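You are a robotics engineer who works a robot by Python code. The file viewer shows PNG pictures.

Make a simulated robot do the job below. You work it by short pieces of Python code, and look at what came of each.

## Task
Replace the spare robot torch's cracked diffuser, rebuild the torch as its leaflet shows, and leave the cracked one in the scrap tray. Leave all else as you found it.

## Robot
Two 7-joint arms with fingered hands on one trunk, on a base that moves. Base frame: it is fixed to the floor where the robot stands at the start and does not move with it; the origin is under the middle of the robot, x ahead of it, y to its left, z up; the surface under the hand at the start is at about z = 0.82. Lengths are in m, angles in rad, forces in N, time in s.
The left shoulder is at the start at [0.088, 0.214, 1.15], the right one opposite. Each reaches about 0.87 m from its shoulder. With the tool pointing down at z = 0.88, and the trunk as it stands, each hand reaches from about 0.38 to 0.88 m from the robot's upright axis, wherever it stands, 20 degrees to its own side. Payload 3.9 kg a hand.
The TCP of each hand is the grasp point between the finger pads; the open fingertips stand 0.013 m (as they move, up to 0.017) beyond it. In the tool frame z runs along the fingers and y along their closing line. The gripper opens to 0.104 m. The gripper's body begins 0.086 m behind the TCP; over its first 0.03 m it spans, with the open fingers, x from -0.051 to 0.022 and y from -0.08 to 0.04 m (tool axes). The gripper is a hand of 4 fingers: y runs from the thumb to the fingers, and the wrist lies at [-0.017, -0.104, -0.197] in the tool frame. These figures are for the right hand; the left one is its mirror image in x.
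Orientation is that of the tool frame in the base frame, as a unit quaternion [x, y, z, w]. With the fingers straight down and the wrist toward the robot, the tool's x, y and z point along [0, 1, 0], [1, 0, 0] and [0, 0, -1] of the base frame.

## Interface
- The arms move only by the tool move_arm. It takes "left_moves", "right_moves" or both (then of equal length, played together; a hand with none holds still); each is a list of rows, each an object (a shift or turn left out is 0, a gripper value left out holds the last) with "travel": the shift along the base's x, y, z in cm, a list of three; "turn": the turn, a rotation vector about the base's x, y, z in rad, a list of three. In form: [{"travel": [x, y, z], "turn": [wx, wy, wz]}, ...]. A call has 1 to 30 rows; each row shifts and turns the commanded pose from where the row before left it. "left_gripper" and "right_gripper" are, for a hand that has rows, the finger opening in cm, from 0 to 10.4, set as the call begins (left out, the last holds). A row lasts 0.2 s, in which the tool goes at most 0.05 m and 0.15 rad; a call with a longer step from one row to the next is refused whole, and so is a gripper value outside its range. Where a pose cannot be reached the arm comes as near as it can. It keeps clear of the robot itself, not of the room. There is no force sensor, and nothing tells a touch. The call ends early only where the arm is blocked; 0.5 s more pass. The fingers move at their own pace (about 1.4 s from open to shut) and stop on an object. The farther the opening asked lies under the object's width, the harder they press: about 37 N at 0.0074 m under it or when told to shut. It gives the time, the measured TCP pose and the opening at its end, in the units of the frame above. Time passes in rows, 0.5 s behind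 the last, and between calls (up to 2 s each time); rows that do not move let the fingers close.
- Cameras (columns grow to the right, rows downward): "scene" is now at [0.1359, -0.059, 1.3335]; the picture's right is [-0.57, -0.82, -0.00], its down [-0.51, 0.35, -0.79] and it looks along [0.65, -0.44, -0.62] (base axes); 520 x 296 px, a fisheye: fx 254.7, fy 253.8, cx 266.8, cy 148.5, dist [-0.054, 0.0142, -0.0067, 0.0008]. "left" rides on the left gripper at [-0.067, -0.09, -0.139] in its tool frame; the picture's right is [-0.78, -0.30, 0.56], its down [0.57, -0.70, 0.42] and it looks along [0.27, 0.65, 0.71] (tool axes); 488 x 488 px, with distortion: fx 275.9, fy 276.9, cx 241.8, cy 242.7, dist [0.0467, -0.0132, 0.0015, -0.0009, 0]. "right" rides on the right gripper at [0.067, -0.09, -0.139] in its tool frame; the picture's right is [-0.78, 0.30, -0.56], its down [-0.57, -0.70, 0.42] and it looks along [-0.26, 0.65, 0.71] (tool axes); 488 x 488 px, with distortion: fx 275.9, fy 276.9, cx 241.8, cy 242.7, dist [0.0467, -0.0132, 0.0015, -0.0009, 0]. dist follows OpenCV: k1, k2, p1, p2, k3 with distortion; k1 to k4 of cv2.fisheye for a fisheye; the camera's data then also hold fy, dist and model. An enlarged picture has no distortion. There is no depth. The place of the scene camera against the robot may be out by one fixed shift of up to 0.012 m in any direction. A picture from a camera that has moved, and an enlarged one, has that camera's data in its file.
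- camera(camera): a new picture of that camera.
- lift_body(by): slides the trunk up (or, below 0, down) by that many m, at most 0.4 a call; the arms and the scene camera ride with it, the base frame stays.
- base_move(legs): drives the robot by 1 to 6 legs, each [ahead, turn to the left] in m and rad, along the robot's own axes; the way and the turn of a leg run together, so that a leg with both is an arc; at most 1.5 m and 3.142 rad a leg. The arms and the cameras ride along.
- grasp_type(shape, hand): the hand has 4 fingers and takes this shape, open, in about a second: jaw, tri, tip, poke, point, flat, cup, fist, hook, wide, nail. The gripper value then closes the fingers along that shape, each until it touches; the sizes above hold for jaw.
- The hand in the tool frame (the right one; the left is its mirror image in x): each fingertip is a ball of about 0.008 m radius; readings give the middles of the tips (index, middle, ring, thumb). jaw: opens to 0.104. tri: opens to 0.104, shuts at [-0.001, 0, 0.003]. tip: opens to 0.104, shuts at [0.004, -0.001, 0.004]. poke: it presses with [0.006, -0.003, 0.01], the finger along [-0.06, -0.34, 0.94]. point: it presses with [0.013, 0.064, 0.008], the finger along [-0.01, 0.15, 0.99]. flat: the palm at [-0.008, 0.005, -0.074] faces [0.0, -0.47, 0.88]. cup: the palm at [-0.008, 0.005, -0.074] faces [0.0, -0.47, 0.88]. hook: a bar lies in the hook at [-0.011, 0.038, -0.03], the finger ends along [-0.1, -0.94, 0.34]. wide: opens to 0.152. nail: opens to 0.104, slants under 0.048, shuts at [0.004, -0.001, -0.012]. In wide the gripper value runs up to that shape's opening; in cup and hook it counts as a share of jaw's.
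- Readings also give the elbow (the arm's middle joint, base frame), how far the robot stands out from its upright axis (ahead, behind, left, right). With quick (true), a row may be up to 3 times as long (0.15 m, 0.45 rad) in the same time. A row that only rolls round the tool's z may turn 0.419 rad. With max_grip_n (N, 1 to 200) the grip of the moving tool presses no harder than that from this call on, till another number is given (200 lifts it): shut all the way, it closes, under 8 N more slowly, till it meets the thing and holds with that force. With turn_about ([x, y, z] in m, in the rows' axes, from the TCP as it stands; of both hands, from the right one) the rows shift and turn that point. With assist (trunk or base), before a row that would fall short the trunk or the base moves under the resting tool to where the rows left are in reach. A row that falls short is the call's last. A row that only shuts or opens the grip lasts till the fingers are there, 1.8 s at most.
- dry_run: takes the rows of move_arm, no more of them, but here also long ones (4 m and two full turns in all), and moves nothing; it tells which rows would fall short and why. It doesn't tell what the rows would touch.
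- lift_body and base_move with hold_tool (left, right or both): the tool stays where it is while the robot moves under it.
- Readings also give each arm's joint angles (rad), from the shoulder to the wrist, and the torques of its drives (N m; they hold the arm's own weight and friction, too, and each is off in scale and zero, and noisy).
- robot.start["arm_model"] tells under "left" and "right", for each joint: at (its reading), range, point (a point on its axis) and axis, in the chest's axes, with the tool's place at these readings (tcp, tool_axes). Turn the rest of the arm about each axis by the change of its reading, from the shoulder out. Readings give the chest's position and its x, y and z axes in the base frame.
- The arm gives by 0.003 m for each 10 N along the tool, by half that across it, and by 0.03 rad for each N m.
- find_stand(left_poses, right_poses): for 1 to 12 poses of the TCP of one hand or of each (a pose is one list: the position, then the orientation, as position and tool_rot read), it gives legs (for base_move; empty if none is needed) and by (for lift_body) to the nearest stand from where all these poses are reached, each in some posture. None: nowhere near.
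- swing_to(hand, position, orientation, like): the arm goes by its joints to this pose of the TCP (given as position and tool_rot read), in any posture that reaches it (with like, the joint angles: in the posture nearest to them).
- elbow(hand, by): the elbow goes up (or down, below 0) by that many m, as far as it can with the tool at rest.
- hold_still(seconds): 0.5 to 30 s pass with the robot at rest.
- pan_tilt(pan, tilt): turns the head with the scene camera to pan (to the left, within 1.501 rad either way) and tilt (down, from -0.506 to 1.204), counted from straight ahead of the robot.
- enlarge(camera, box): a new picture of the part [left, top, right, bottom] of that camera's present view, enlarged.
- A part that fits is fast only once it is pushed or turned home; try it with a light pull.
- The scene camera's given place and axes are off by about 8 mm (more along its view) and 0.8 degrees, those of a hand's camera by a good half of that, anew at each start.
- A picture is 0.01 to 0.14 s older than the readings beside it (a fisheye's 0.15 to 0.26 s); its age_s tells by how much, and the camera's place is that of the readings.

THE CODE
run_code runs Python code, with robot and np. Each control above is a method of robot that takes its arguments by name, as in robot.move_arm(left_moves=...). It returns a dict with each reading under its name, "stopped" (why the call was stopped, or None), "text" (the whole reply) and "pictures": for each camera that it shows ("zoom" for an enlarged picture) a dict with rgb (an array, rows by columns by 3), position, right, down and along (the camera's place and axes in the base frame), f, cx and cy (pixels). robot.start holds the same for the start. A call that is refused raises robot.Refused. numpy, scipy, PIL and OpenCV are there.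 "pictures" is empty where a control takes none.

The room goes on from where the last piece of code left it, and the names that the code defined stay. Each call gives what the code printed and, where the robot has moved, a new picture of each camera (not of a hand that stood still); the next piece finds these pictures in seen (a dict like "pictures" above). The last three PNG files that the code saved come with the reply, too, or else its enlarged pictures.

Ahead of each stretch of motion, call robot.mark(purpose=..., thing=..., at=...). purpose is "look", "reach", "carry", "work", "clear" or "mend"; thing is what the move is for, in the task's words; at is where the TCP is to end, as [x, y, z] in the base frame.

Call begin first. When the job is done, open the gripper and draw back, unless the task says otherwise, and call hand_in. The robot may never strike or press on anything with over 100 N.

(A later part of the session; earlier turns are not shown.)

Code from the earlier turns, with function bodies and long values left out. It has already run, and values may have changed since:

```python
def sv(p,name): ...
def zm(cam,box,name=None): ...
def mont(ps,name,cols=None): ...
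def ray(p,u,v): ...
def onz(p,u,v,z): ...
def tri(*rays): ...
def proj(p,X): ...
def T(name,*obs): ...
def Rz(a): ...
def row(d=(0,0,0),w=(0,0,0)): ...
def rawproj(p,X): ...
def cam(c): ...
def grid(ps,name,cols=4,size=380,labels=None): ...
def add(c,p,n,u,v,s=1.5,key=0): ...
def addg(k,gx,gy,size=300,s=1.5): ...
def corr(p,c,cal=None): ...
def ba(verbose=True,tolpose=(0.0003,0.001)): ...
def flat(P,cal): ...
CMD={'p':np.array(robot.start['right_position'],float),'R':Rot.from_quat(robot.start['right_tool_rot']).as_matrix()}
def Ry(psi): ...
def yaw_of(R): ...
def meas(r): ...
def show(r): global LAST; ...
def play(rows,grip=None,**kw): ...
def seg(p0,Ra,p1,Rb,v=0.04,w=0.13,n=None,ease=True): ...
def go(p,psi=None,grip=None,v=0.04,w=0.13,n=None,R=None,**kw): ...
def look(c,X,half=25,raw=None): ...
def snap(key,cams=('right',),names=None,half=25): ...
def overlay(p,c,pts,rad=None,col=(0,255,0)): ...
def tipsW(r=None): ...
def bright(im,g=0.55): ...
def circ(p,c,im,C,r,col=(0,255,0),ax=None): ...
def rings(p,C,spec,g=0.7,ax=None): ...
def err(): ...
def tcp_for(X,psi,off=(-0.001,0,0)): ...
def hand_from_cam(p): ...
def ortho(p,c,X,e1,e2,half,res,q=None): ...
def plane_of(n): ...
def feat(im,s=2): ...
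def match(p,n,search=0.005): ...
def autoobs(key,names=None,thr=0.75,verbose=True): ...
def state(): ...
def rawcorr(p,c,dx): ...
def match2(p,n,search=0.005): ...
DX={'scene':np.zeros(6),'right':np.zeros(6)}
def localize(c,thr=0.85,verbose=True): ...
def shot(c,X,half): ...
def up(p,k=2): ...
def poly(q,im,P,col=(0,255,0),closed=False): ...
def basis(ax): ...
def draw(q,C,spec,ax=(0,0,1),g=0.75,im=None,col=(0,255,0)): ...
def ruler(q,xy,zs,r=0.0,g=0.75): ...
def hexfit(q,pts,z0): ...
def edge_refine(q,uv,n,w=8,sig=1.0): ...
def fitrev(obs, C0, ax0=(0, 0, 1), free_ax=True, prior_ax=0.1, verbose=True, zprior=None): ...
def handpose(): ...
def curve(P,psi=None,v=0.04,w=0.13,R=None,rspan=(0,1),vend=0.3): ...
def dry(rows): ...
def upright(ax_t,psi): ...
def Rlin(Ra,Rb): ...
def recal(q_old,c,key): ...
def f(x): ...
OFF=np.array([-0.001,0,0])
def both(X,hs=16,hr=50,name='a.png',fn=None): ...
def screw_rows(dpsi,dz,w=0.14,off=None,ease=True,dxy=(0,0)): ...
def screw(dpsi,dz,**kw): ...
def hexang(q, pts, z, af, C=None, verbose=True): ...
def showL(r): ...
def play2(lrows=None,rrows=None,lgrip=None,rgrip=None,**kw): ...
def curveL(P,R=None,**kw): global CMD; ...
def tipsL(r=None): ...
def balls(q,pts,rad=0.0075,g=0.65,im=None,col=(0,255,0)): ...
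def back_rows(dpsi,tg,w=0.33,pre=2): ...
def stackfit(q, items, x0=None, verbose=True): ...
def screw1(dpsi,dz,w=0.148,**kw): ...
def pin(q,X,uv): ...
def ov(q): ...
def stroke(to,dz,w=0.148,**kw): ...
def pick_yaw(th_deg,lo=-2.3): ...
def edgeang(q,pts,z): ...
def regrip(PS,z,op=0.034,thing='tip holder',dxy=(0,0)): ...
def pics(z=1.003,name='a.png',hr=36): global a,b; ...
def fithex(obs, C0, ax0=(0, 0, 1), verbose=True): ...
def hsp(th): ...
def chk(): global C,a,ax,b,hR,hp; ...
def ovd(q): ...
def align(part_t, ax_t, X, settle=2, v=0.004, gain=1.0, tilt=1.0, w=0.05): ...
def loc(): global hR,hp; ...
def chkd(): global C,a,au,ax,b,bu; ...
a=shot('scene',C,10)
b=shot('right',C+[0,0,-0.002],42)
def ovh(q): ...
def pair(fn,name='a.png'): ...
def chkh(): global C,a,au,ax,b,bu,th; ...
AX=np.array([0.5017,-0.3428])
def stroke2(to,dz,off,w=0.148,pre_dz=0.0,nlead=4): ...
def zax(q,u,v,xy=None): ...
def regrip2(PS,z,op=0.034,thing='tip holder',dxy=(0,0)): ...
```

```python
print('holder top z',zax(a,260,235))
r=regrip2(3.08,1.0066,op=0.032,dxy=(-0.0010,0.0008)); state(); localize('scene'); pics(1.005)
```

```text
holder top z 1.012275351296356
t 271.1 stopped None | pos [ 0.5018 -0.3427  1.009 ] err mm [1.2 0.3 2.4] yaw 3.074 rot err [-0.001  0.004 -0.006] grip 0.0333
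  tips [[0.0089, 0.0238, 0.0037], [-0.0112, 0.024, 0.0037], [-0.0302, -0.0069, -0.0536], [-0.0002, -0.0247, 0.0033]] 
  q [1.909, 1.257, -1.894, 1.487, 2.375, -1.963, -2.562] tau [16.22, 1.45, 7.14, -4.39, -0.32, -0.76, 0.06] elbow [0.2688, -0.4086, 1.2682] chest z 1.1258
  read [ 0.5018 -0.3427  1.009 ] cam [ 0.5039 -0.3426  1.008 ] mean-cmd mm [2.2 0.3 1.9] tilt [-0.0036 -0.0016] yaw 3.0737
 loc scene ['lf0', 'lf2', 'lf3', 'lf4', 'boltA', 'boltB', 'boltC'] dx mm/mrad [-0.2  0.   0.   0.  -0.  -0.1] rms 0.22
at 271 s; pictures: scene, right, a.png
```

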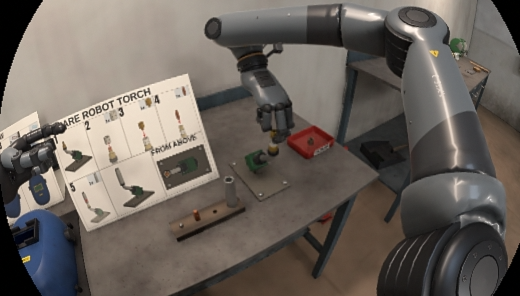

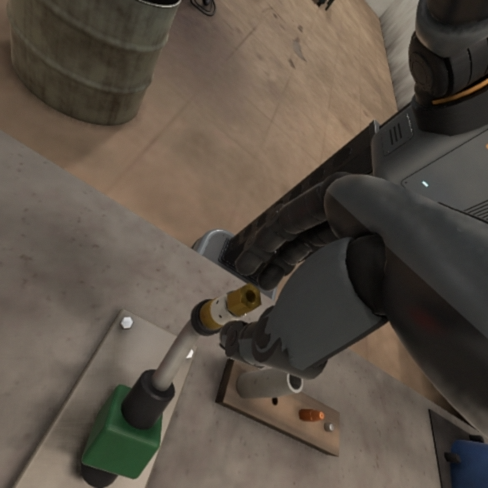

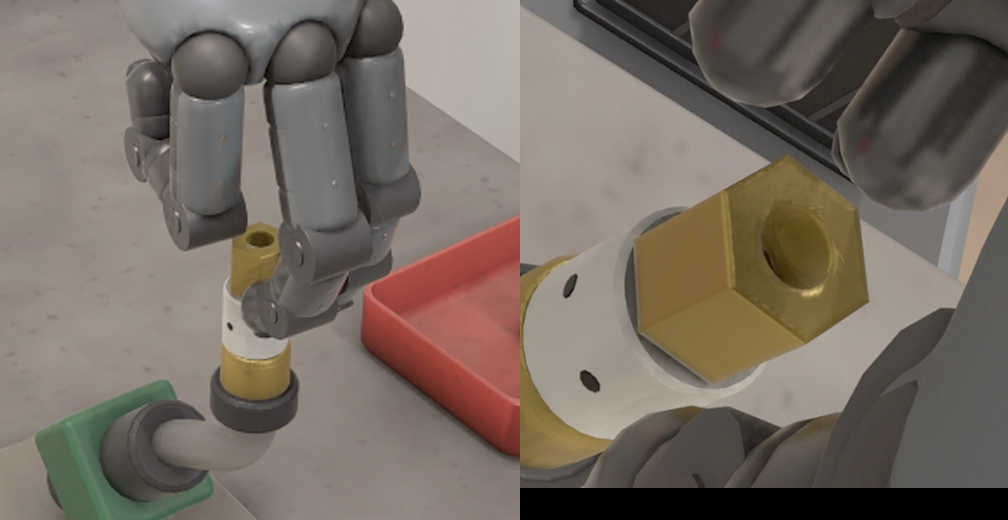

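```python
print(zax(a,260,239)); th2=edgeang(b,[(u-520,v) for u,v in ((787,155),(858,206),(868,299),(806,344),(731,290),(721,192))],1.012)
r=play([row()],grip=0,max_grip_n=200); state()
robot.mark(purpose='work',thing='tip holder',at=list(CMD['p']))
r=stroke2(-1.55,-0.0002,OFF); state(); localize('scene'); pics(1.003)
```

```text
1.0121246487348732
 edges [25.7 22.7 24.8 24.4 24.7] len [8.9 9.1 9.1 8.9 9.1] mean 24.4
t 273.0 stopped None | pos [ 0.5021 -0.3426  1.0088] err mm [1.5 0.4 2.2] yaw 3.074 rot err [ 0.002  0.007 -0.006] grip 0.0061
  tips [[0.0075, 0.011, 0.0045], [-0.0109, 0.008, 0.0042], [-0.0299, -0.0074, -0.0586], [-0.0008, -0.0126, 0.0025]] 
  q [1.909, 1.255, -1.892, 1.484, 2.375, -1.965, -2.564] tau [15.84, 2.24, 7.36, -4.28, -0.4, -0.89, 0.07] elbow [0.2726, -0.4099, 1.2701] chest z 1.1258
  read [ 0.5021 -0.3426  1.0088] cam [ 0.5041 -0.3425  1.0079] mean-cmd mm [2.5 0.4 1.7] tilt [-0.006   0.0004] yaw 3.0735
 recentre mm [ 1.  -0.8  0. ] rows 33
t 276.7 stopped None | pos [ 0.5017 -0.3427  1.009 ] err mm [ 0.7 -0.6  2.5] yaw 0.830 rot err [ 0.002 -0.005 -0.008] grip 0.0053
  tips [[0.0082, 0.0111, 0.0039], [-0.0109, 0.0073, 0.0042], [-0.0295, -0.0052, -0.065], [0.0001, -0.0135, 0.0021]] 
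  q [2.089, 1.951, -2.023, 2.072, 2.135, -0.93, -0.501] tau [9.68, -3.33, 9.81, -2.64, -0.48, 1.41, -0.01] elbow [0.0962, -0.4931, 1.2321] chest z 1.1258
t 280.6 stopped None | pos [ 0.5011 -0.3423  1.0087] err mm [-1.6  0.5  2.3] yaw -1.553 rot err [-0.012 -0.    -0.003] grip 0.0036
  tips [[0.0084, 0.0107, 0.0026], [-0.0109, 0.0073, 0.0038], [-0.0295, -0.0052, -0.065], [-0.0021, -0.0128, 0.0026]] 
  q [2.08, 1.489, -2.03, 2.176, 1.511, -1.763, 2.482] tau [13.83, -0.04, 8.42, -4.75, -2.28, -0.43, 0.4] elbow [0.2105, -0.4452, 1.2816] chest z 1.1254
  read [ 0.5011 -0.3423  1.0087] cam [ 0.5033 -0.3425  1.0095] mean-cmd mm [-0.5  0.4  2.7] tilt [ 0.0009 -0.0098] yaw -1.5525
 loc scene ['lf0', 'lf2', 'lf3', 'lf4', 'boltA', 'boltB', 'boltC'] dx mm/mrad [-0.1 -0.  -0.5  0.  -0.  -0.1] rms 0.28
at 281 s; pictures: scene, right, a.png
```

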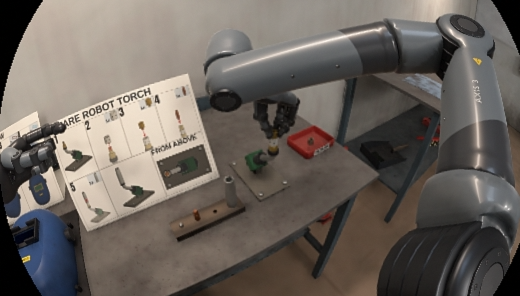

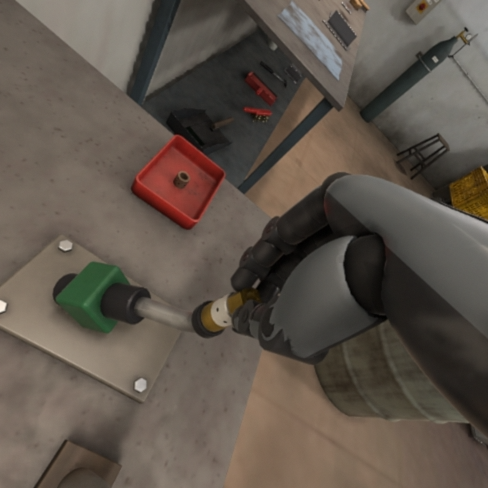

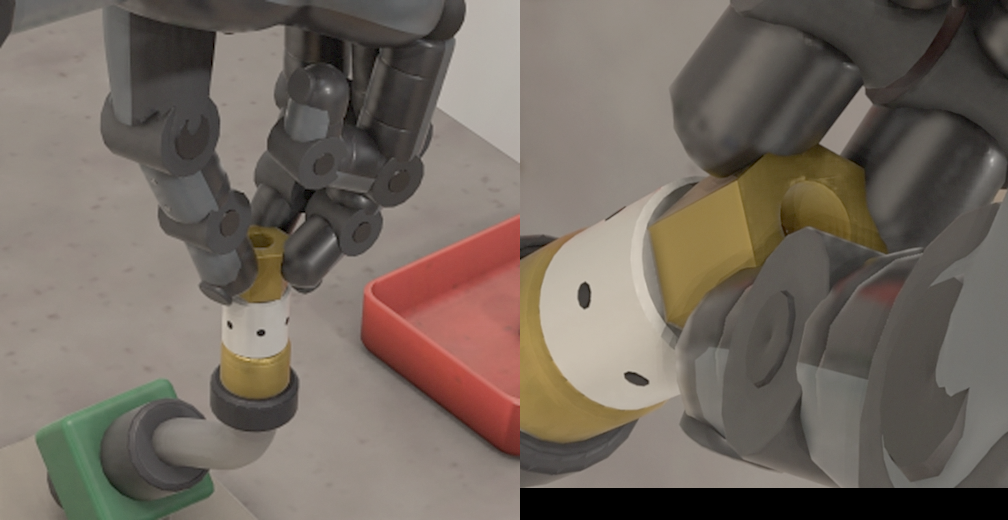

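```python
print(zax(a,261,240)); t_=edgeang(b,[(738-520,180),(752-520,265)],1.011); t_=edgeang(b,[(649-520,228),(668-520,320)],0.9953)
A1=(a,b)
r=screw(-0.4,0.0006,w=0.1); state(); localize('scene'); pics(1.003)
```

```text
1.0113791786494102
 edges [3.7] len [7.9] mean 3.7
 edges [7.9] len [9.1] mean 7.9
t 282.0 stopped None | pos [ 0.5009 -0.3425  1.0086] err mm [-1.7  0.7  1.6] yaw -1.951 rot err [-0.005  0.005 -0.001] grip 0.0036
  tips [[0.0083, 0.0096, 0.0028], [-0.0109, 0.0073, 0.0038], [-0.0295, -0.0052, -0.065], [-0.0018, -0.0128, 0.0015]] 
  q [2.04, 1.368, -1.984, 1.998, 1.752, -1.874, 2.786] tau [14.61, 1.53, 8.21, -5.54, -1.9, -0.33, 0.39] elbow [0.2381, -0.4251, 1.283] chest z 1.1254
  read [ 0.5009 -0.3425  1.0086] cam [ 0.5033 -0.341   1.009 ] mean-cmd mm [-0.5  1.4  1.8] tilt [-0.0035 -0.0054] yaw -1.9519
 loc scene ['lf0', 'lf2', 'lf3', 'lf4', 'boltA', 'boltB', 'boltC'] dx mm/mrad [-0.3  0.   0.2 -0.  -0.1 -0.1] rms 0.22
at 282 s; pictures: scene, right, a.png
```

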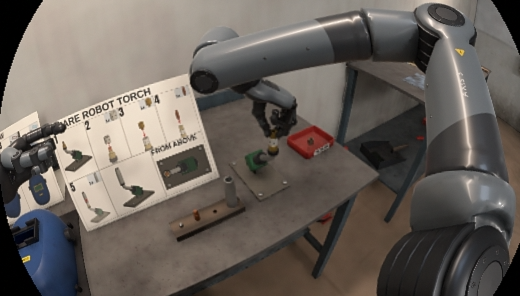

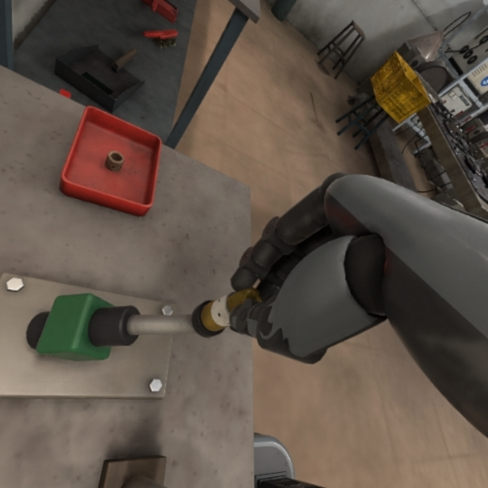

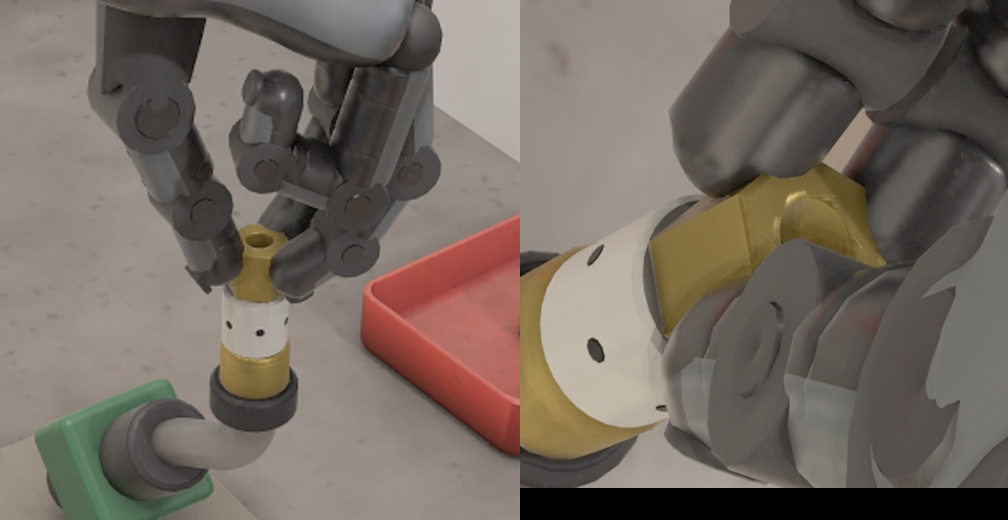

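```python
print(zax(a,260,240)); t_=edgeang(b,[(741-520,193),(751-520,275)],1.011); t_=edgeang(b,[(651-520,238),(664-520,333)],0.9953)
rows=screw_rows(-0.42,0.0003,w=0.1); dry(rows)
r=screw(-0.42,0.0003,w=0.1); state(); localize('scene'); pics(1.003)
```

```text
1.0112346338649476
 edges [37.9] len [7.7] mean 37.9
 edges [40.4] len [9.3] mean 40.4
dry: every row is in reach
right fingertips at the last pose, as now bent (base frame): [[0.502, -0.356, 1.006], [0.49, -0.342, 1.005], [0.486, -0.319, 1.074], [0.511, -0.334, 1.007]]
t 283.8 stopped None | pos [ 0.501  -0.3428  1.0087] err mm [-1.4  0.7  1.4] yaw -2.370 rot err [ 0.     0.006 -0.   ] grip 0.004
  tips [[0.0083, 0.0096, 0.0028], [-0.0108, 0.0091, 0.0044], [-0.0295, -0.0052, -0.065], [-0.0009, -0.0118, 0.002]] 
  q [2.239, 1.169, -2.283, 1.778, 2.114, -1.792, 3.005] tau [16.64, 0.12, 5.7, -6.32, -2.02, -0.56, 0.46] elbow [0.2586, -0.3784, 1.3258] chest z 1.1256
  read [ 0.501  -0.3428  1.0087] cam [ 0.5036 -0.3421  1.0095] mean-cmd mm [-0.1  1.1  1.8] tilt [-0.0051  0.0011] yaw -2.3698
 loc scene ['lf0', 'lf2', 'lf3', 'lf4', 'boltA', 'boltB', 'boltC'] dx mm/mrad [-0.3  0.1  0.1  0.  -0.1 -0.1] rms 0.26
at 284 s; pictures: scene, right, a.png
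```

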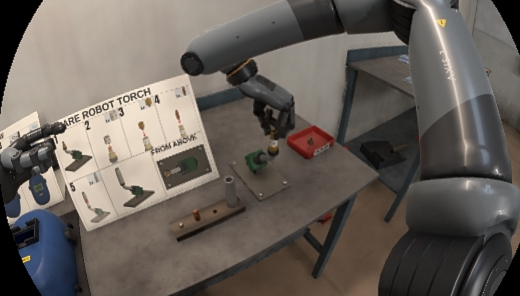

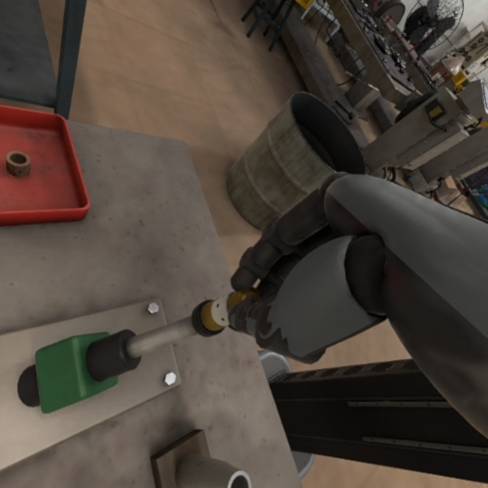

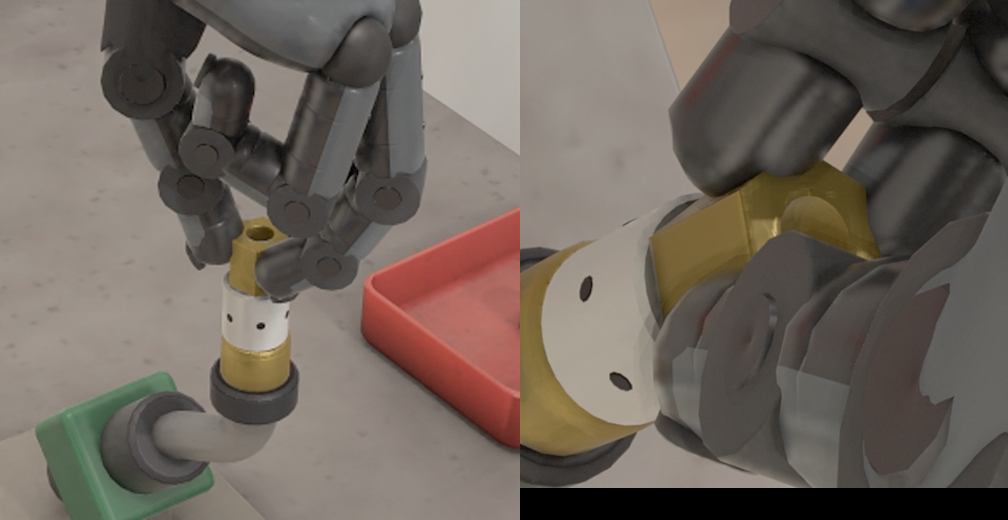

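```python
print(zax(a,260,233)); t_=edgeang(b,[(650-520,237),(664-520,315)],0.9953)
r=regrip2(0.80,1.0075,op=0.032); state(); loc(); pics(1.003)
```

```text
1.011247470763828
 edges [19.6] len [7.7] mean 19.6
t 287.9 stopped None | pos [ 0.503  -0.3424  1.01  ] err mm [ 2.  -0.3  2.5] yaw 0.799 rot err [-0.001 -0.002 -0.001] grip 0.0338
  tips [[0.009, 0.0237, 0.0044], [-0.0109, 0.0242, 0.0041], [-0.0304, -0.0068, -0.0535], [0.0001, -0.0255, 0.003]] 
  q [2.133, 1.96, -2.059, 2.084, 2.098, -0.927, -0.45] tau [8.8, -4.31, 8.6, -2.98, -0.41, 0.56, -0.03] elbow [0.0959, -0.4945, 1.2274] chest z 1.125
  read [ 0.503  -0.3424  1.01  ] cam [ 0.5026 -0.3422  1.0105] mean-cmd mm [ 1.8 -0.2  2.8] tilt [ 0.0021 -0.0011] yaw 0.7981
 loc right ['boltA', 'lf0', 'lf2', 'lf3', 'lf4', 'bc3', 'bc4'] dx mm/mrad [-0.1  0.1 -0.5  0.7 -0.5 -1.3] rms 0.41
at 288 s; pictures: scene, right, a.png
```

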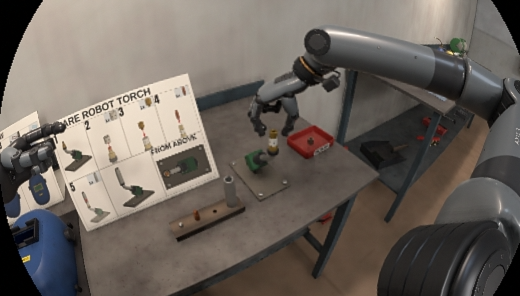

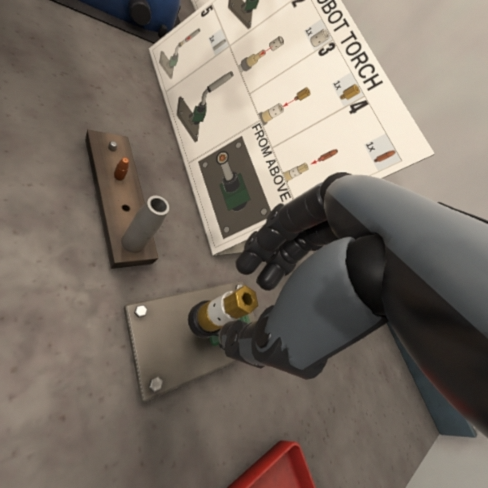

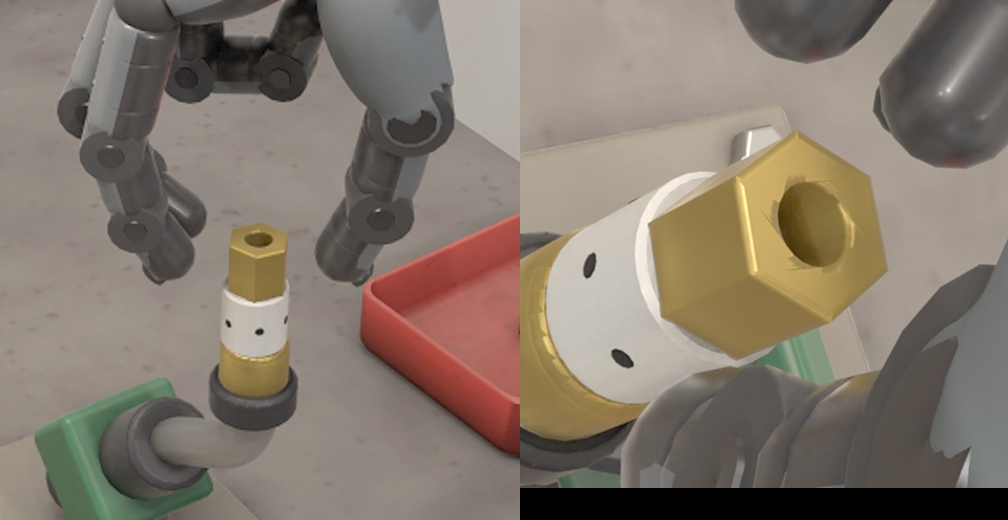

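```python
print(zax(a,259,239),tri(ray(a,259,239),ray(b,813-520,223))); th3=edgeang(b,[(u-520,v) for u,v in ((797,131),(870,178),(887,268),(832,320),(751,276),(734,179))],1.011)
r=play([row((-0.0014,0.0002,-0.002)),row(),row()])
r=play([row()],grip=0); state(); loc(); pics(1.003,'b.png')
robot.mark(purpose='work',thing='tip holder',at=list(CMD['p']))
r=screw(-0.6,0.001,w=0.1,dxy=(0.001,0)); state(); loc(); pics(1.003)
```

```text
1.0112420221299478 (array([ 0.5012, -0.3428,  1.0115]), [7.403642833623557e-06, 7.403642833977511e-06])
 edges [18.6 18.8 20.2 21.5 19.9] len [9.1 8.8 8.9 9.3 9. ] mean 19.8
t 288.6 stopped None | pos [ 0.5012 -0.3416  1.0075] err mm [1.6 0.3 2. ] yaw 0.799 rot err [ 0.001 -0.003 -0.001] grip 0.0338
  tips [[0.009, 0.0237, 0.0044], [-0.0109, 0.0242, 0.0041], [-0.0304, -0.0068, -0.0535], [0.0001, -0.0255, 0.003]] 
  q [2.129, 1.963, -2.059, 2.093, 2.094, -0.923, -0.445] tau [9.14, -3.4, 8.39, -2.87, -0.46, 0.58, 0.08] elbow [0.0935, -0.4947, 1.2297] chest z 1.125
t 290.1 stopped None | pos [ 0.4997 -0.3419  1.0084] err mm [0.1 0.  2.9] yaw 0.799 rot err [ 0.001 -0.003 -0.001] grip 0.0102
  tips [[0.0081, 0.0113, 0.0024], [-0.0112, 0.0079, 0.0036], [-0.0299, -0.007, -0.0553], [-0.0003, -0.0129, 0.0021]] 
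  q [2.129, 1.963, -2.061, 2.093, 2.094, -0.923, -0.447] tau [9.29, -3.32, 8.99, -3.05, -0.41, 0.91, 0.03] elbow [0.0935, -0.4947, 1.2297] chest z 1.125
  read [ 0.4997 -0.3419  1.0084] cam [ 0.5015 -0.3425  1.0078] mean-cmd mm [ 1.  -0.3  2.6] tilt [0.0014 0.0004] yaw 0.7983
 loc right ['boltA', 'lf0', 'lf2', 'lf3', 'lf4', 'bc3', 'bc4'] dx mm/mrad [-0.2 -0.6 -0.1  0.5 -0.1  0.1] rms 0.35
t 292.0 stopped None | pos [ 0.5016 -0.3431  1.0086] err mm [ 0.5 -1.5  2.1] yaw 0.195 rot err [ 0.008 -0.006 -0.005] grip 0.005
  tips [[0.0077, 0.0097, 0.003], [-0.0098, 0.0069, 0.0031], [-0.0298, -0.0046, -0.064], [-0.0045, -0.012, 0.0006]] 
  q [2.007, 2.059, -1.991, 2.342, 1.461, -0.871, 0.525] tau [9.3, -2.14, 10.03, -2.43, -1.04, 1.57, 0.17] elbow [0.0668, -0.5001, 1.2161] chest z 1.1238
  read [ 0.5016 -0.3431  1.0086] cam [ 0.5019 -0.3422  1.0071] mean-cmd mm [ 0.6 -1.   1.3] tilt [0.0044 0.0069] yaw 0.1945
 loc right ['boltA', 'lf0', 'lf2', 'lf3', 'lf4'] dx mm/mrad [ 1.1 -0.4 -1.1  1.1 -0.1 -0.3] rms 0.61
at 292 s; pictures: scene, right, b.png, a.png
```

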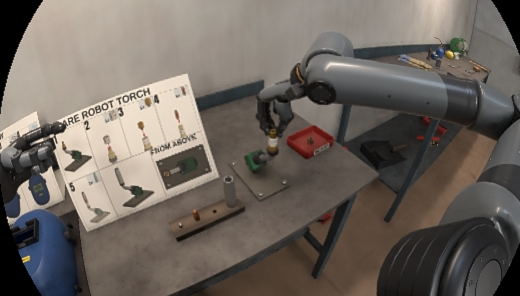

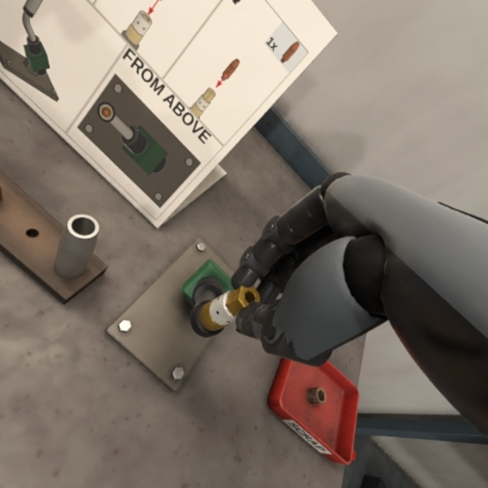

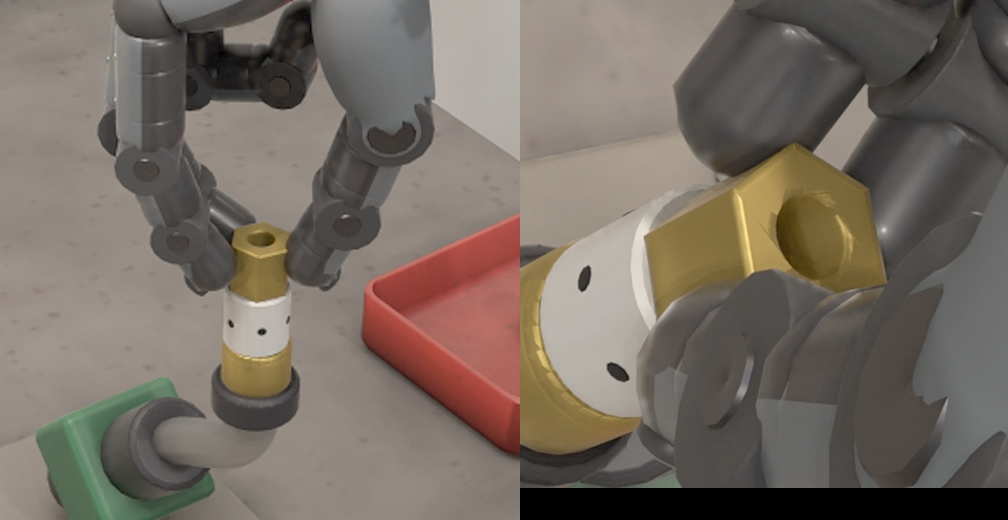

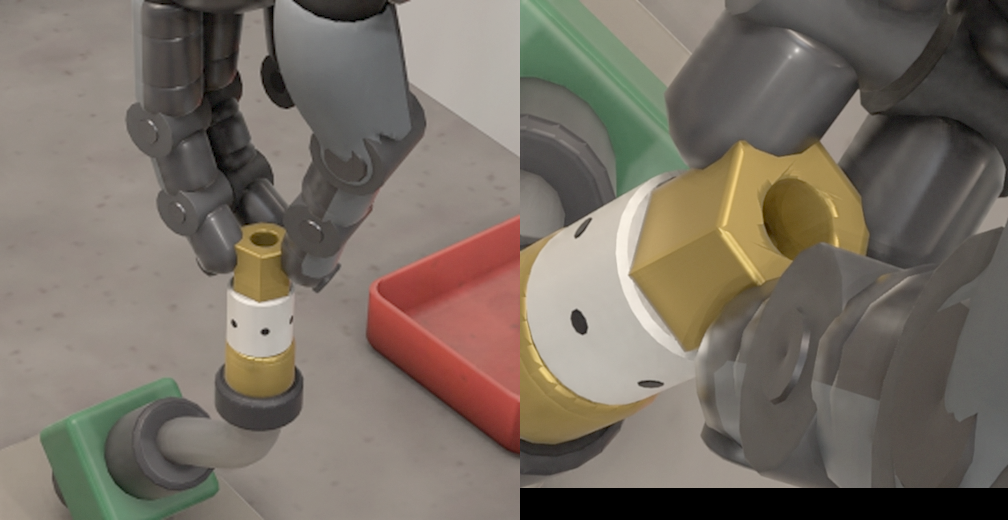

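```python
t_=edgeang(b,[(u-520,v) for u,v in ((743,141),(719,228),(757,287))],1.011); t_=edgeang(b,[(629-520,274),(688-520,351)],0.9953)
r=screw(-0.3,0.0,w=0.1); state(); loc(); pics(1.003)
```

```text
edges [16.3 13.7] len [9.4 6.3] mean 15.0
 edges [19.6] len [9.3] mean 19.6
t 293.0 stopped None | pos [ 0.5002 -0.345   1.008 ] err mm [-1.2 -3.4  1.5] yaw -0.099 rot err [ 0.007 -0.005  0.001] grip 0.0039
  tips [[0.0085, 0.0115, 0.0049], [-0.0106, -0.0004, -0.0008], [-0.0298, -0.0046, -0.064], [-0.0039, -0.0108, 0.0]] 
  q [1.962, 2.035, -1.969, 2.403, 1.232, -0.986, 0.962] tau [10.52, -2.99, 10.92, -2.54, -1.78, 2.17, 0.57] elbow [0.0752, -0.4987, 1.2183] chest z 1.1247
  read [ 0.5002 -0.345   1.008 ] cam [ 0.5    -0.3431  1.0078] mean-cmd mm [-1.3 -2.5  1.4] tilt [0.0025 0.0069] yaw -0.1001
 loc right ['boltA', 'lf0', 'lf2', 'lf4'] dx mm/mrad [ 1.1 -0.1  0.3  1.4  0.2 -6.2] rms 1.53
at 293 s; pictures: scene, right, a.png
```

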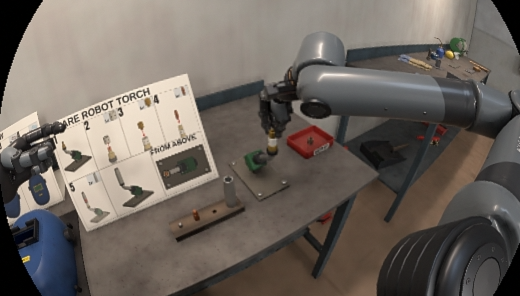

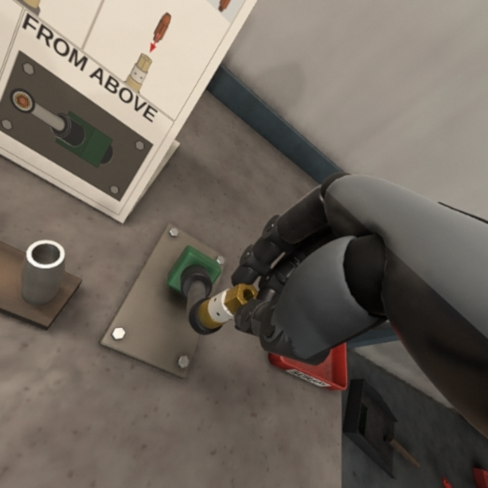

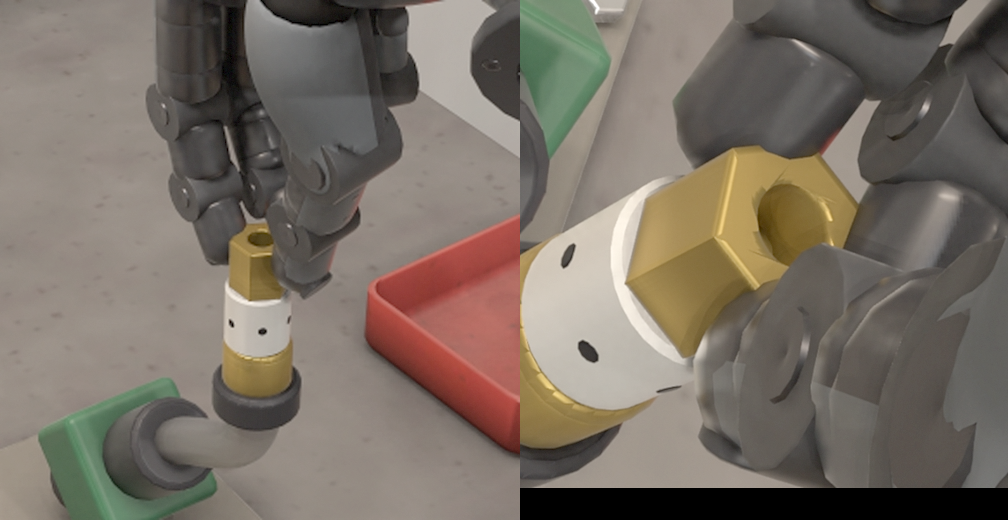

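```python
DX['right']=np.zeros(6); b=shot('right',[*AX,1.003],36)
t_=edgeang(b,[(u-520,v) for u,v in ((734,148),(715,237),(753,291))],1.011); t_=edgeang(b,[(624-520,282),(684-520,357)],0.9953); t_=edgeang(b,[(647-520,197),(624-520,282)],0.9953)
print(zax(a,260,239)); sv(b,'a.png')
```

```text
edges [ 3.3 59.8] len [9.2 5.9] mean 1.5
 edges [4.1] len [9.2] mean 4.1
 edges [1.7] len [9.3] mean 1.7
1.0110871232249459
at 293 s; pictures: a.png
```

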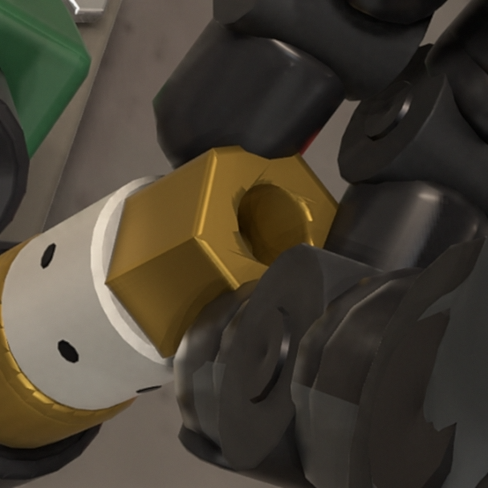

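```python
r=screw(-0.21,0.0,w=0.07,dxy=(0,-0.0005)); r=play([row()]*2); state(); localize('scene'); DX['right']=np.zeros(6); pics(1.003)
```

```text
t 294.1 stopped None | pos [ 0.5    -0.345   1.0081] err mm [-1.6 -2.9  1.6] yaw -0.307 rot err [ 0.001 -0.004  0.003] grip 0.0036
  tips [[0.0082, 0.0111, 0.003], [-0.0106, -0.0004, -0.0008], [-0.0298, -0.0046, -0.064], [-0.0039, -0.0108, 0.0]] 
  q [1.939, 1.99, -1.951, 2.426, 1.136, -1.108, 1.237] tau [11.1, -2.84, 11.39, -3.36, -2.11, 1.73, 0.55] elbow [0.0895, -0.4952, 1.2227] chest z 1.1247
t 294.8 stopped None | pos [ 0.499  -0.345   1.0088] err mm [-2.6 -2.9  2.3] yaw -0.308 rot err [ 0.002 -0.006  0.002] grip 0.0036
  tips [[0.0081, 0.0128, 0.003], [-0.0108, -0.0002, 0.0014], [-0.0298, -0.0046, -0.064], [-0.0031, -0.0112, 0.0016]] 
  q [1.939, 1.993, -1.951, 2.429, 1.134, -1.107, 1.239] tau [11.37, -2.91, 10.87, -2.79, -1.92, 1.84, 0.56] elbow [0.0868, -0.4954, 1.2259] chest z 1.1247
  read [ 0.499  -0.345   1.0088] cam [ 0.5    -0.3439  1.0092] mean-cmd mm [-2.1 -2.3  2.5] tilt [0.0053 0.0029] yaw -0.3086
 loc scene ['lf0', 'lf2', 'lf3', 'lf4', 'boltA', 'boltB', 'boltC'] dx mm/mrad [-0.1  0.  -0.1  0.   0.   0. ] rms 0.12
at 295 s; pictures: scene, right, a.png
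```

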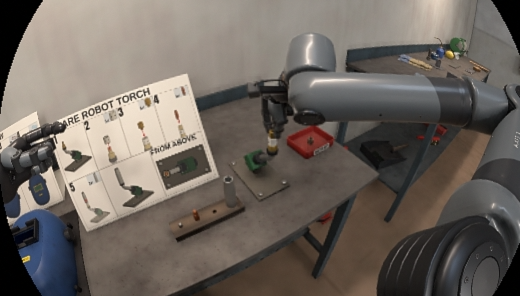

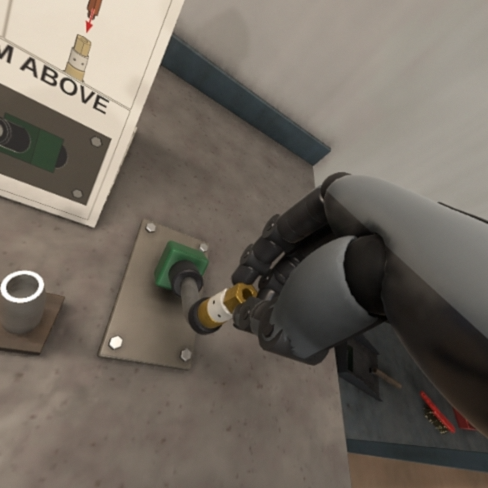

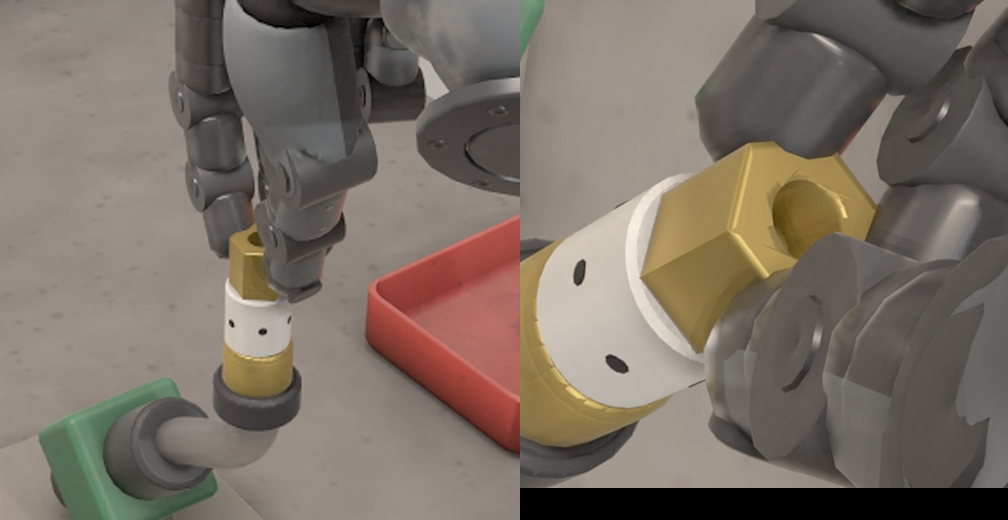

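```python
t_=edgeang(b,[(u-520,v) for u,v in ((751,143),(731,231),(769,283))],1.011); t_=edgeang(b,[(u-520,v) for u,v in ((662,192),(639,277),(699,352))],0.9953)
r=screw(-1.15,-0.0001,w=0.1,dxy=(-0.0005,-0.0005)); state(); localize('scene'); DX['right']=np.zeros(6); pics(1.003)
```

```text
edges [50.6 49.2] len [9.3 5.8] mean 49.9
 edges [49.8 52.2] len [9.4 9.3] mean 51.0
t 297.9 stopped None | pos [ 0.494  -0.3466  1.0107] err mm [-7.8 -3.1  4.3] yaw -1.465 rot err [-0.006 -0.008 -0.005] grip 0.0002
  tips [[0.0082, 0.0095, 0.0039], [-0.0108, -0.0002, 0.0014], [-0.0298, -0.0046, -0.064], [-0.0059, -0.0059, 0.001]] 
  q [1.953, 1.566, -1.894, 2.236, 1.424, -1.778, 2.403] tau [15.31, -2.06, 11.75, -5.58, -3.87, 2.8, 0.67] elbow [0.2008, -0.4578, 1.2633] chest z 1.1252
  read [ 0.494  -0.3466  1.0107] cam [ 0.4975 -0.3445  1.0092] mean-cmd mm [-6.  -2.1  3.5] tilt [ 0.0087 -0.0032] yaw -1.4638
 loc scene ['lf0', 'lf2', 'lf3', 'lf4', 'boltA', 'boltB', 'boltC'] dx mm/mrad [-0.1  0.   0.2  0.  -0.  -0.1] rms 0.16
at 298 s; pictures: scene, right, a.png
```

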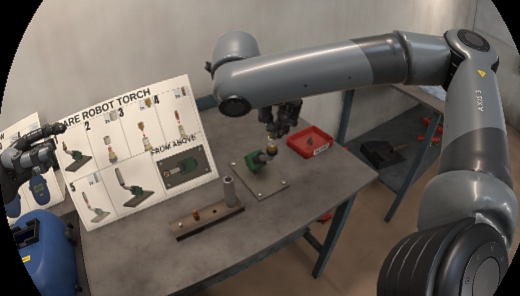

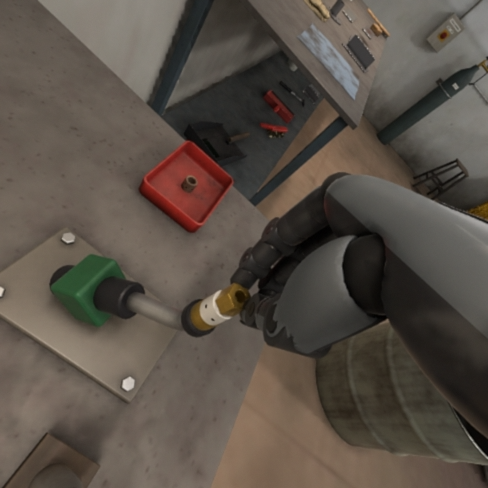

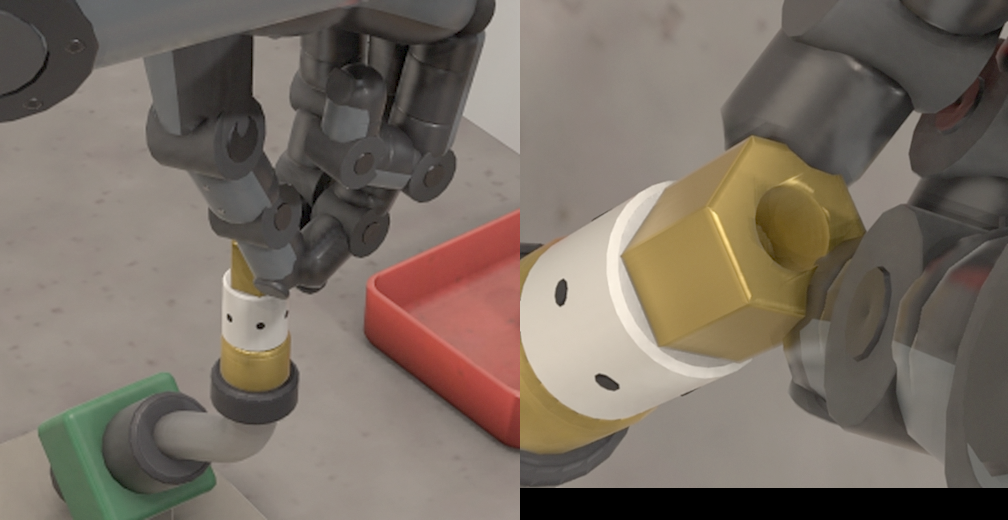

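```python
import inspect
robot.mark(purpose='clear',thing='tip holder',at=[float(x) for x in CMD['p']])
play([row()],grip=0.034)
state(); loc(); pics(1.003)
```

```text
t 299.2 stopped None | pos [ 0.5029 -0.3435  1.0097] err mm [ 1.1 -0.   3.3] yaw -1.465 rot err [ 0.    -0.    -0.005] grip 0.0353
  tips [[0.0085, 0.0245, 0.0042], [-0.0108, 0.0254, 0.0044], [-0.0295, -0.0073, -0.0536], [-0.0001, -0.0267, 0.0026]] 
  q [1.955, 1.555, -1.89, 2.218, 1.435, -1.775, 2.396] tau [12.55, 1.31, 7.31, -3.65, -1.17, -0.57, -0.1] elbow [0.2011, -0.4593, 1.2646] chest z 1.125
  read [ 0.5029 -0.3435  1.0097] cam [ 0.5035 -0.3437  1.0085] mean-cmd mm [ 1.4 -0.1  2.7] tilt [0.0011 0.0013] yaw -1.4647
 loc right ['boltD'] dx mm/mrad [ 0.4 -0.3  0.2  0.2  0.3  0.1] rms 0.26
at 299 s; pictures: scene, right, left, a.png
```

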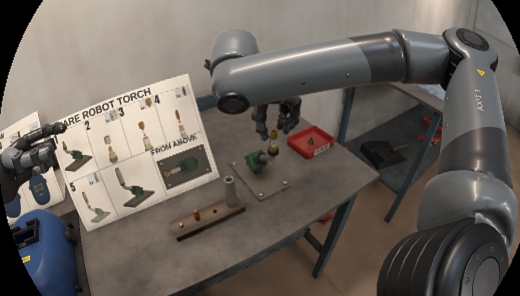

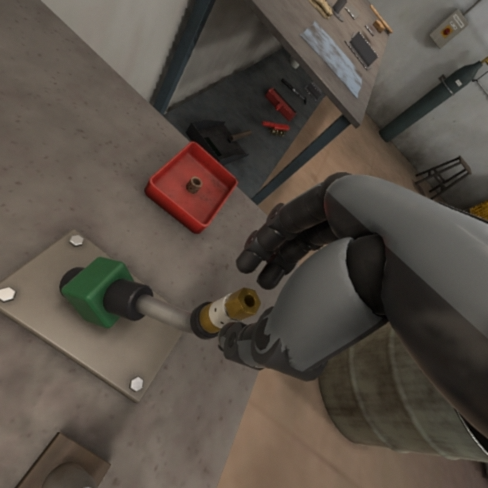

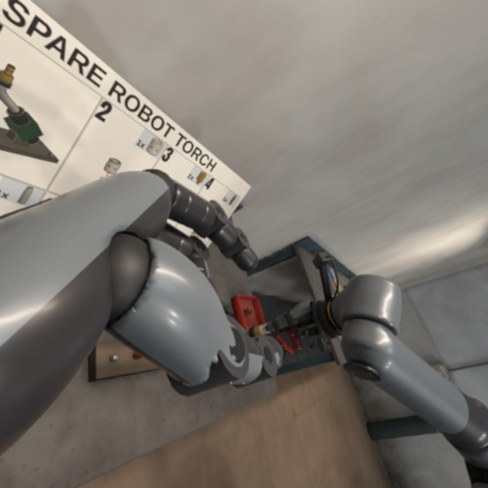

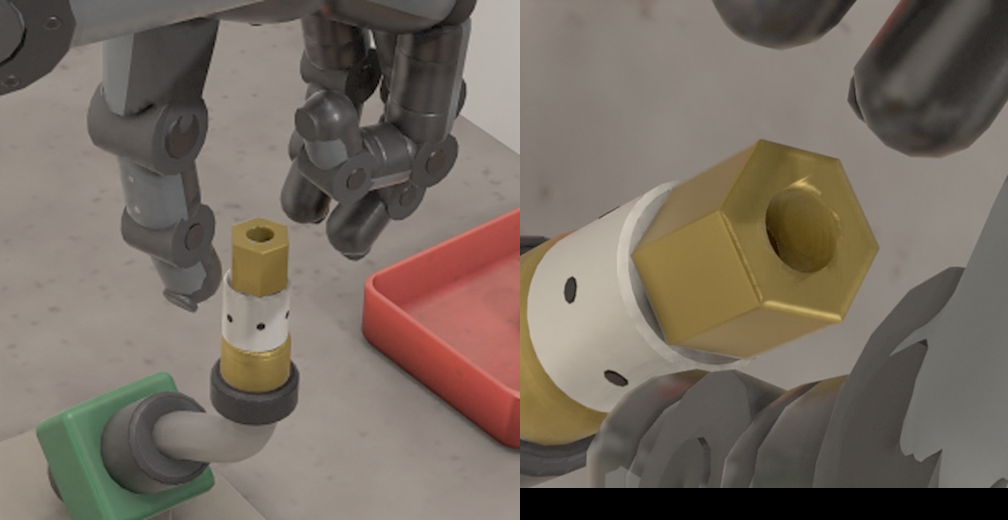

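```python
top=[(762,140),(722,212),(762,302),(840,320),(878,246),(838,158)]
top=[(u-520,v) for u,v in top]
edgeang(b,top+top[:1],1.011)
obs=[(b,u,v,'cor',0,0.0158) for u,v in top]+[(b,632-520,258,'cor',-0.016,0.0158),(b,670-520,346,'cor',-0.016,0.0158),(a,260,234,'pt',0,0)]
C,ax,th=fithex(obs,np.r_[AX,1.011])
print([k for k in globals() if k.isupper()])
```

```text
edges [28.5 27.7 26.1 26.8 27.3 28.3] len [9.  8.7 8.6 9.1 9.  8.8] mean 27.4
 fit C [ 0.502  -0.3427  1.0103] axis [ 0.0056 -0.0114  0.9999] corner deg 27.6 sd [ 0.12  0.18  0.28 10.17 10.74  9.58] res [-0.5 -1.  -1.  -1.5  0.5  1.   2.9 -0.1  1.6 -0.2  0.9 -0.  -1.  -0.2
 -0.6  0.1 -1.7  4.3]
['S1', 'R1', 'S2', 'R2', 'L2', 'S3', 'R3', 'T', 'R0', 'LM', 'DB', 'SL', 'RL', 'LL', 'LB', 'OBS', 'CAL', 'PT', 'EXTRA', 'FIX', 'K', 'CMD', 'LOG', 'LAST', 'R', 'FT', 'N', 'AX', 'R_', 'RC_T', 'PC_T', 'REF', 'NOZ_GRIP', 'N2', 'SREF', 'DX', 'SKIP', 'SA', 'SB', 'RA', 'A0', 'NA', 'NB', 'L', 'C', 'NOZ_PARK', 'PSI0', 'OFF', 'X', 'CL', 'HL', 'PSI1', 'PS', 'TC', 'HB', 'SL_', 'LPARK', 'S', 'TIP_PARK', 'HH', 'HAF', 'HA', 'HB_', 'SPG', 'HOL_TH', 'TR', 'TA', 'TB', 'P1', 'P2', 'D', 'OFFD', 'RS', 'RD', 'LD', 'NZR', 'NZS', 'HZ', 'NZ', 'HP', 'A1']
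at 299 s; pictures: none, as the robot has not moved
```

```python
for k in ['HOL_TH','HH','HAF','SPG','TIP_PARK','TC','OFFD','NOZ_GRIP','NOZ_PARK','NZ','HZ','HP','PS','PSI0','PSI1','LPARK']:
    print(k, globals()[k])
for k in ['HA','HB_','HB','TA','TB','TR','SA','SB','RA','A0','NA','NB','A1','RS','RD','LD','NZR','NZS']:
    v=globals()[k]; print(k,type(v), list(v.keys()) if isinstance(v,dict) else '')
ims=[bright(globals()[k]['rgb'],0.6) for k in ['HA','HB_'] if isinstance(globals()[k],dict) and 'rgb' in globals()[k]]
mont(ims,'a.png')
```

```text
HOL_TH 7.574980325609309
HH 0.0157
HAF 0.0156
SPG [ 0.5016 -0.3431  0.9946]
TIP_PARK [ 0.5036 -0.1315  0.8745]
TC [ 0.5018 -0.3428  1.04  ]
OFFD [-0.0012 -0.0005  0.    ]
NOZ_GRIP ((array([ 0.499 , -0.3428,  1.0097]), array([[-0.7849,  0.6196,  0.0035],
       [ 0.6196,  0.7849,  0.0011],
       [-0.0021,  0.0031, -1.    ]])), array([ 0.4987, -0.3439,  1.0096]))
NOZ_PARK {'hp': array([ 0.5006, -0.2228,  0.8957]), 'hR': array([[-0.2485,  0.9685,  0.0147],
       [ 0.9687,  0.2484,  0.0002],
       [-0.0035,  0.0143, -0.9999]]), 'cmd': array([ 0.5006, -0.2216,  0.8932])}
NZ [ 0.5019 -0.2249  0.9276]
HZ {'position': array([ 0.3919, -0.3769,  1.1239]), 'right': array([ 0.7967, -0.2785,  0.5364]), 'down': array([ 0.015 , -0.8782, -0.4781]), 'along': array([ 0.6041,  0.3891, -0.6954]), 'f': 3087.2, 'cx': 1274.6, 'cy': 684.7, 'age_s': 0.122, 'rgb': array([[[ 98,  81,  66],
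        [ 99,  83,  68],
        [ 95,  80,  65],
        ...,
        [116, 101,  92],
        [115, 101,  90],
        [114, 102,  89]],

       [[ 97,  80,  64],
        [ 99,  82,  67],
        [ 97,  81,  66],
        ...,
        [115, 100,  91],
        [116, 102,  92],
        [114, 102,  90]],

       [[ 99,  82,  66],
        [ 98,  81,  66],
        [ 98,  81,  66],
        ...,
        [115, 100,  90],
        [114, 101,  91],
        [114, 102,  91]],

       ...,

       [[109,  90,  77],
        [109,  90,  76],
        [108,  90,  76],
        ...,
        [ 92,  85,  74],
        [ 94,  86,  76],
        [ 92,  85,  75]],

       [[107,  89,  76],
        [107,  89,  76],
        [108,  90,  76],
        ...,
        [ 93,  86,  75],
        [ 91,  84,  74],
        [ 92,  85,  75]],

       [[107,  89,  76],
        [107,  88,  75],
        [109,  90,  77],
        ...,
        [ 93,  85,  74],
        [ 93,  85,  74],
        [ 93,  86,  75]]], shape=(488, 488, 3), dtype=uint8), 'cam': 'right'}
HP [ 0.5023 -0.1771  0.8583]
PS 1.25
PSI0 -1.5707963267948966
PSI1 -2.321287905152458
LPARK [0.47 0.06 1.17]
HA <class 'dict'> ['position', 'right', 'down', 'along', 'f', 'cx', 'cy', 'age_s', 'rgb', 'cam']
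HB_ <class 'dict'> ['position', 'right', 'down', 'along', 'f', 'cx', 'cy', 'age_s', 'rgb', 'cam']
HB <class 'numpy.ndarray'> 
TA <class 'dict'> ['position', 'right', 'down', 'along', 'f', 'cx', 'cy', 'age_s', 'rgb', 'cam']
TB <class 'dict'> ['position', 'right', 'down', 'along', 'f', 'cx', 'cy', 'age_s', 'rgb', 'cam']
TR <class 'numpy.ndarray'> 
SA <class 'dict'> ['position', 'right', 'down', 'along', 'f', 'cx', 'cy', 'age_s', 'rgb', 'cam']
SB <class 'dict'> ['position', 'right', 'down', 'along', 'f', 'cx', 'cy', 'age_s', 'rgb', 'cam']
RA <class 'dict'> ['position', 'right', 'down', 'along', 'f', 'cx', 'cy', 'age_s', 'rgb', 'cam']
A0 <class 'numpy.ndarray'> 
NA <class 'dict'> ['position', 'right', 'down', 'along', 'f', 'cx', 'cy', 'age_s', 'rgb', 'cam']
NB <class 'dict'> ['position', 'right', 'down', 'along', 'f', 'cx', 'cy', 'age_s', 'rgb', 'cam']
A1 <class 'tuple'> 
RS <class 'float'> 
RD <class 'float'> 
LD <class 'float'> 
NZR <class 'dict'> ['position', 'right', 'down', 'along', 'f', 'cx', 'cy', 'age_s', 'rgb', 'cam']
NZS <class 'dict'> ['position', 'right', 'down', 'along', 'f', 'cx', 'cy', 'age_s', 'rgb', 'cam']
at 299 s; pictures: a.png
```

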